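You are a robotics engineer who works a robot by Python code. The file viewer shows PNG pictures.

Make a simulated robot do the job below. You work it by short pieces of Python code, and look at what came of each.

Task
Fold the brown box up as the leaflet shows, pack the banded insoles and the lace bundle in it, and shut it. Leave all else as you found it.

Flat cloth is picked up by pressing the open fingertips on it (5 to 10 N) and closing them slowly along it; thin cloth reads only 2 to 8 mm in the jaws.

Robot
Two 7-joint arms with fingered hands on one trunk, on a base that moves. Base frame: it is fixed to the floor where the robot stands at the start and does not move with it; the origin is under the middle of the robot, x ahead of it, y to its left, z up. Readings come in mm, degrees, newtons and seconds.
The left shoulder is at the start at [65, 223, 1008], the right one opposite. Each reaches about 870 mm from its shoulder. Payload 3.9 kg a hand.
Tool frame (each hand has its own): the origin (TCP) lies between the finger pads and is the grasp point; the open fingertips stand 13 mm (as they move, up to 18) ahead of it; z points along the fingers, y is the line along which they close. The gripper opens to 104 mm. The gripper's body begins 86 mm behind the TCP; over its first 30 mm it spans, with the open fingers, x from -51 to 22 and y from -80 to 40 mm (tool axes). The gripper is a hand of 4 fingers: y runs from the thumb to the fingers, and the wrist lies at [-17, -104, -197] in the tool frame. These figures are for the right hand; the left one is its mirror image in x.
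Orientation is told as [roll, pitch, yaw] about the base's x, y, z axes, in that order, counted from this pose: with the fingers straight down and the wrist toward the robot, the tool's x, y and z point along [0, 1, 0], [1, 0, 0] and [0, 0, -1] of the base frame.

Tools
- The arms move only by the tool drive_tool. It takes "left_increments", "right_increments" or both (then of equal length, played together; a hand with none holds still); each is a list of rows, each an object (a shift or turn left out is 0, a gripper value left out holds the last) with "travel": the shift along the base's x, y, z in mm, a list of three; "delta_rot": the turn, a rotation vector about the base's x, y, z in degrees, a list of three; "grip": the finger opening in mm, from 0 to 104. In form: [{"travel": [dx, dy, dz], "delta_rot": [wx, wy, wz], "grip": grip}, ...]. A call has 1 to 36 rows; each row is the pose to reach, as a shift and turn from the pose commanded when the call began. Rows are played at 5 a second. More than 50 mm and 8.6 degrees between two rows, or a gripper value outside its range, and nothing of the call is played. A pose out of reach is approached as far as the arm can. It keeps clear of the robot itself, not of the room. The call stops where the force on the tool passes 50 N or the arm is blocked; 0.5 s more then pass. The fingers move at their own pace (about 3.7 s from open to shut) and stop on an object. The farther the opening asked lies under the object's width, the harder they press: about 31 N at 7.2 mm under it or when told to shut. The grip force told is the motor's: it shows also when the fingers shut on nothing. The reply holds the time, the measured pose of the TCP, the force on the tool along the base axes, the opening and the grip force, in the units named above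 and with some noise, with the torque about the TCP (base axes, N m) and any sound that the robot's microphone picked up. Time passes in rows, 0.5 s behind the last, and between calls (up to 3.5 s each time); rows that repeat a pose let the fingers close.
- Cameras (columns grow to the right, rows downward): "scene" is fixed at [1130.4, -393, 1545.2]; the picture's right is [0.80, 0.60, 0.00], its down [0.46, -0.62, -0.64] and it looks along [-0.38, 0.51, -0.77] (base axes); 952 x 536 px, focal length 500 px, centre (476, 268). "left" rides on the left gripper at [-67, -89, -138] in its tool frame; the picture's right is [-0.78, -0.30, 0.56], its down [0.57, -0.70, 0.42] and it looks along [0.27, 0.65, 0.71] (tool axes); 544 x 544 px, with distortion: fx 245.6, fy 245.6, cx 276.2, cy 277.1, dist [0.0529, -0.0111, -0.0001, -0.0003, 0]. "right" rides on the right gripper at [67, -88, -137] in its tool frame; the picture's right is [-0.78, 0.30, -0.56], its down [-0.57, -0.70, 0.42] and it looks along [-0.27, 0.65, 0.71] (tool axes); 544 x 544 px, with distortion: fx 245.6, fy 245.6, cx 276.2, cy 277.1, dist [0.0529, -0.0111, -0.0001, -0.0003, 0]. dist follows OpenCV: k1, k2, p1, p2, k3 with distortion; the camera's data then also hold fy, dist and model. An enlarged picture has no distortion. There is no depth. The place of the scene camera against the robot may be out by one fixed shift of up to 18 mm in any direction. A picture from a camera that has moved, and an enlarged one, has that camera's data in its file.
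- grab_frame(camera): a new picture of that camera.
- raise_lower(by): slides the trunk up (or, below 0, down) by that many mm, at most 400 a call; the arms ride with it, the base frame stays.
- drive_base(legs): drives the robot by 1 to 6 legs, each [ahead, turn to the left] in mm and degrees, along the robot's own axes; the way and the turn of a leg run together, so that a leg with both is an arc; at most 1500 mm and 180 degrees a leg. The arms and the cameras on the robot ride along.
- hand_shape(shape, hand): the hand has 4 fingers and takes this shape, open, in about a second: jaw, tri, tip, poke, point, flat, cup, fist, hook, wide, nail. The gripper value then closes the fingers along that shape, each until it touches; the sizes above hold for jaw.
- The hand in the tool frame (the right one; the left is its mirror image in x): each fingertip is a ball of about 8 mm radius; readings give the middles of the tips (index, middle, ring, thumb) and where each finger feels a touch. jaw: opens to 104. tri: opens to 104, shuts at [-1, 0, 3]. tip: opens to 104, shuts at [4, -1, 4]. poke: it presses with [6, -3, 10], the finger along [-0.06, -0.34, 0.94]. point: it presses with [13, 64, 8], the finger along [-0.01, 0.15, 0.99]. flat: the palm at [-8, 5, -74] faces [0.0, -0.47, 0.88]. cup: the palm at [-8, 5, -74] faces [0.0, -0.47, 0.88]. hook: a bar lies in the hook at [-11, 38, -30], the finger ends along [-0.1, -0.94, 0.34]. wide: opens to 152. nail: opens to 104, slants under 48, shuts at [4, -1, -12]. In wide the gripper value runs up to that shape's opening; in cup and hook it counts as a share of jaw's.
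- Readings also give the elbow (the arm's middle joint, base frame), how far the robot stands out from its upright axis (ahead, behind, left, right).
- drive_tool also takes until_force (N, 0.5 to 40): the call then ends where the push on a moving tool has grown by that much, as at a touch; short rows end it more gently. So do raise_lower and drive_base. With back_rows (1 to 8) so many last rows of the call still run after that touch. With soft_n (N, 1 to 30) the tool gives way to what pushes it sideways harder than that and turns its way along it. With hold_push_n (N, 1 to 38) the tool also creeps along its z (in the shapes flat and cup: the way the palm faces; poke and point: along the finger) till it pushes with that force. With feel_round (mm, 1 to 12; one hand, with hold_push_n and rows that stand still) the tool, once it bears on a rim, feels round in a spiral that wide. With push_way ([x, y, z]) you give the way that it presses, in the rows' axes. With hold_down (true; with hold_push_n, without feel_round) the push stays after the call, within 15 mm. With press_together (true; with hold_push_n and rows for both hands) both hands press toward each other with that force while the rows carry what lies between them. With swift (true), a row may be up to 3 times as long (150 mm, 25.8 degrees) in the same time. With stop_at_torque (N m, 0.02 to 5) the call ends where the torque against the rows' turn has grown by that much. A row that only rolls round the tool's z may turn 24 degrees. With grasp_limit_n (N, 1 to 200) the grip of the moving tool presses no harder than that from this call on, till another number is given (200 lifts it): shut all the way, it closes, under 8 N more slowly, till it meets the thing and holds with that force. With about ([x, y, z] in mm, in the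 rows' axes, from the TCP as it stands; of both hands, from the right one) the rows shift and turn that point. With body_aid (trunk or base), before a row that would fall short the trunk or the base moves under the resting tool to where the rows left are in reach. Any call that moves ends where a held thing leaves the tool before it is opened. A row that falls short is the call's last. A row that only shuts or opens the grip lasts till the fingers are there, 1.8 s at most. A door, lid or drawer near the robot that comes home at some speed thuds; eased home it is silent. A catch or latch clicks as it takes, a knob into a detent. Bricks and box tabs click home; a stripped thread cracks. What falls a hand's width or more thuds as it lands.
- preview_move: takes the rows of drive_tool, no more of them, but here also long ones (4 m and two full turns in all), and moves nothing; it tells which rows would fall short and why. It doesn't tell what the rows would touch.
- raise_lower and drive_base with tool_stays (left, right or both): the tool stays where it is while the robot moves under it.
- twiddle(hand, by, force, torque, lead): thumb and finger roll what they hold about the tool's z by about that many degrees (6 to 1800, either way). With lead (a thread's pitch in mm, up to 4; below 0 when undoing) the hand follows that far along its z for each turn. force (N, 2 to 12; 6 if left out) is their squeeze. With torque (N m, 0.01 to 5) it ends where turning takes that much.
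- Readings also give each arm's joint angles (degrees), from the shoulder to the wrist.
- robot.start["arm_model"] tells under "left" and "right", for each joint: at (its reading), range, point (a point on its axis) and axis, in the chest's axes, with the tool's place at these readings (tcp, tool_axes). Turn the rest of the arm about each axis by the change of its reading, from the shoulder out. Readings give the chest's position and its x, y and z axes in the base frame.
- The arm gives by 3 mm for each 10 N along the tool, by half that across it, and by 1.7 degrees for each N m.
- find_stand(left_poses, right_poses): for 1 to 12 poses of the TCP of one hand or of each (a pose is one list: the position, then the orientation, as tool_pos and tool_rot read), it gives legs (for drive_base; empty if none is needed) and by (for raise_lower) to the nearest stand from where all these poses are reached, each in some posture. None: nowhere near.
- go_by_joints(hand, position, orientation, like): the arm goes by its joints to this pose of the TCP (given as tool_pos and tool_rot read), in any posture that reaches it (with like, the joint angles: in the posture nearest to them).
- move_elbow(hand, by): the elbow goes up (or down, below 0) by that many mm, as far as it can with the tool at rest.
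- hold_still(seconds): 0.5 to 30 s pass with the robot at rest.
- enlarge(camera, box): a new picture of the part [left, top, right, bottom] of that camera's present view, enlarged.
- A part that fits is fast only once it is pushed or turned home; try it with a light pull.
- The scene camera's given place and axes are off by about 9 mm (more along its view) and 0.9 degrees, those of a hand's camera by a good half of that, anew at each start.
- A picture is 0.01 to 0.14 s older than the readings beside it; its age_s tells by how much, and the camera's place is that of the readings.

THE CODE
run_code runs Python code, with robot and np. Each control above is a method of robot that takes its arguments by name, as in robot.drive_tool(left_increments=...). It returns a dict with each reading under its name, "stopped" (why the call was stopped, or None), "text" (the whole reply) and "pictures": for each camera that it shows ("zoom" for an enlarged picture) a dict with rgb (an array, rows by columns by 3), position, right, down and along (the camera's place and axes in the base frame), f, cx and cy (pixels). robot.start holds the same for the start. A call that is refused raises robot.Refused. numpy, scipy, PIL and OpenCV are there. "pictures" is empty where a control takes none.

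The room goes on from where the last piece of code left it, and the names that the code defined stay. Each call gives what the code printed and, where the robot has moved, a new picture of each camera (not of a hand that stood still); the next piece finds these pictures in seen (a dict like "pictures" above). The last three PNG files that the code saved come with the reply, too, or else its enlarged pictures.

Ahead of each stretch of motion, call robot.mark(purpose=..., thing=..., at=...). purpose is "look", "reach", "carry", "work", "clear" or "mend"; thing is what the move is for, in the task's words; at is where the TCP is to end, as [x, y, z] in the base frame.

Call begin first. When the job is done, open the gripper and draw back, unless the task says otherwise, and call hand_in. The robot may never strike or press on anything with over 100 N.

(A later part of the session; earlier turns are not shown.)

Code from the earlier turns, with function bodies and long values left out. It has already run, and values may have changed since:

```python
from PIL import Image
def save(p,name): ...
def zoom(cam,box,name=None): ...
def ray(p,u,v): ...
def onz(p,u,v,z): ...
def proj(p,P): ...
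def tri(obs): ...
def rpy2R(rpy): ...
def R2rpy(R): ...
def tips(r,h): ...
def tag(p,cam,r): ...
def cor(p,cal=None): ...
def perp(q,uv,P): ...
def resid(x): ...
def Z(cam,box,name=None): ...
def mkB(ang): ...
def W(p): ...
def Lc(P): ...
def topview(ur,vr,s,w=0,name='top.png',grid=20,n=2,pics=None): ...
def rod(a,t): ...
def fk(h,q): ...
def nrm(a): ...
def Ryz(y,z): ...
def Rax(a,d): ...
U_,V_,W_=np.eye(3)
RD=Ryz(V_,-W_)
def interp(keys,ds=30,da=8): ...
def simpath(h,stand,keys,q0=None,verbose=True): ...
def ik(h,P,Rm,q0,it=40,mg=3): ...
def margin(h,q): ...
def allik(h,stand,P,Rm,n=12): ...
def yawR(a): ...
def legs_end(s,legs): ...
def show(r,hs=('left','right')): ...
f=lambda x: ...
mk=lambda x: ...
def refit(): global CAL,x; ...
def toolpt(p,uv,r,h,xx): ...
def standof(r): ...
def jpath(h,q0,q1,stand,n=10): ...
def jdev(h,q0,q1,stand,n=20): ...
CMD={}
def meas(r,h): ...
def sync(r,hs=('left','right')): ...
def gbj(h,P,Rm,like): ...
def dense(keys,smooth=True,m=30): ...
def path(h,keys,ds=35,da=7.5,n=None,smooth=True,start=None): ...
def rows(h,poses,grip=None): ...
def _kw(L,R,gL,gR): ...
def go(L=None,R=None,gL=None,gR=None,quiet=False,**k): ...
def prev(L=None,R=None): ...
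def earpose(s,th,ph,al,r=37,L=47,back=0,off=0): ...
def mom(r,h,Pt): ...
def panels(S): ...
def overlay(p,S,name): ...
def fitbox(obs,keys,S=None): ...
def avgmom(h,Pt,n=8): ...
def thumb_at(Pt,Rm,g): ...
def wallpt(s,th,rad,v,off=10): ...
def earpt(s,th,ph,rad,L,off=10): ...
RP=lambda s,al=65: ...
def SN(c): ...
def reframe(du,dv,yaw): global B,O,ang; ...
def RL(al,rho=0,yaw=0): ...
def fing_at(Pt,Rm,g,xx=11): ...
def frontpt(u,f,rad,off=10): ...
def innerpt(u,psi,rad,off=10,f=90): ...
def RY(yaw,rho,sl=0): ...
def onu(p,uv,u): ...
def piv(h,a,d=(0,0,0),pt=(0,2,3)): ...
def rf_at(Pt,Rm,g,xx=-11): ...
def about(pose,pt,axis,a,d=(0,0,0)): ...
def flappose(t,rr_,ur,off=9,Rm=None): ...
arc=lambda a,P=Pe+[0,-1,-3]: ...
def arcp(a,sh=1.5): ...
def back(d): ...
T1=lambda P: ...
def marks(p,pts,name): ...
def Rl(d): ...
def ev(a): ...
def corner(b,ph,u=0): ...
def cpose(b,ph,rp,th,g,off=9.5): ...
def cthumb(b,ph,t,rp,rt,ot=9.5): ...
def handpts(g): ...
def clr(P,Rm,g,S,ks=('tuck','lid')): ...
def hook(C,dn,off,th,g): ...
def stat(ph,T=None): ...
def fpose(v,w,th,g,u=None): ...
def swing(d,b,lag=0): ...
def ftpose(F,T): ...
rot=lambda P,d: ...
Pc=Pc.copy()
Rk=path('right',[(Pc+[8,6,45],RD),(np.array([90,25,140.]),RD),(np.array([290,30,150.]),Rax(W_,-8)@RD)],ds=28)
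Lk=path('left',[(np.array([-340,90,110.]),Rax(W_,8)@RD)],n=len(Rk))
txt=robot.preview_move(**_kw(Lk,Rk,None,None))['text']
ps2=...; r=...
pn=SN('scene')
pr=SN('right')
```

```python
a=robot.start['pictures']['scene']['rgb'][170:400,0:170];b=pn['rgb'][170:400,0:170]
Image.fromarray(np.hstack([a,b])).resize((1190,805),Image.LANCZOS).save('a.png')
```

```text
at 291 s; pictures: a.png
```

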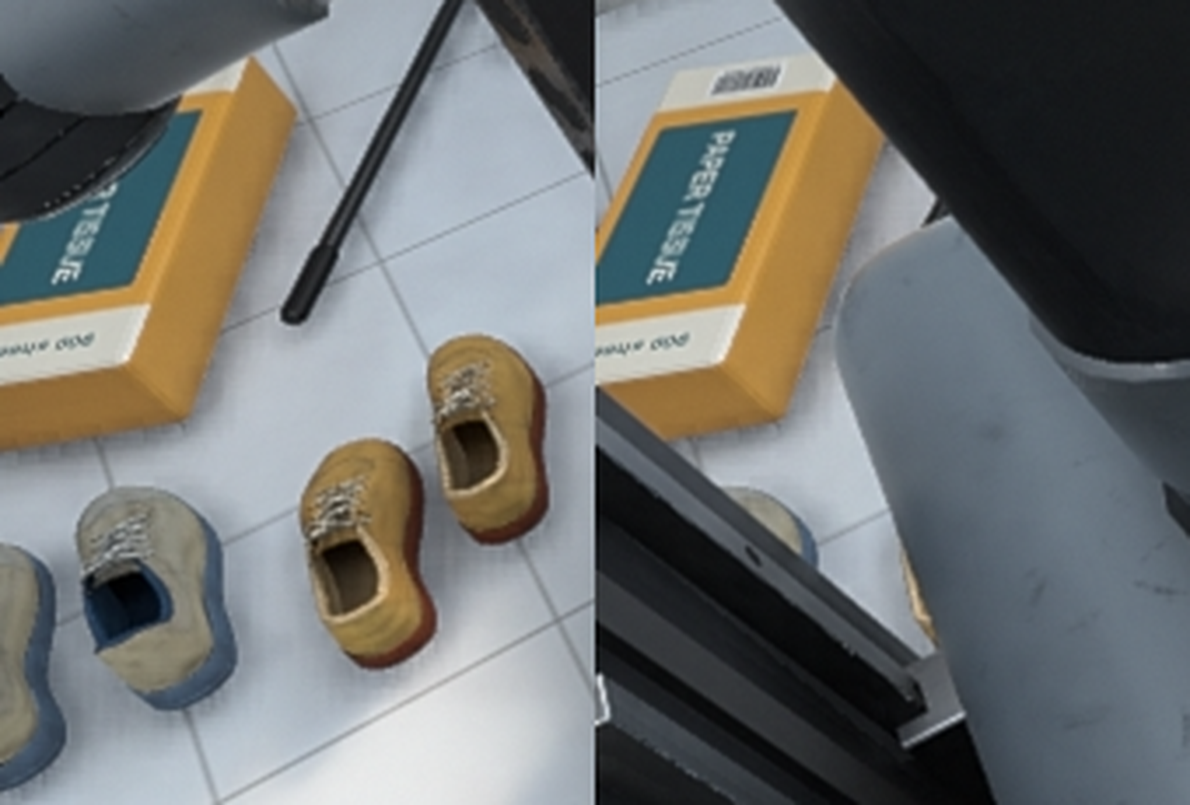

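Request:
hand_in()

```text
Handed in.
```

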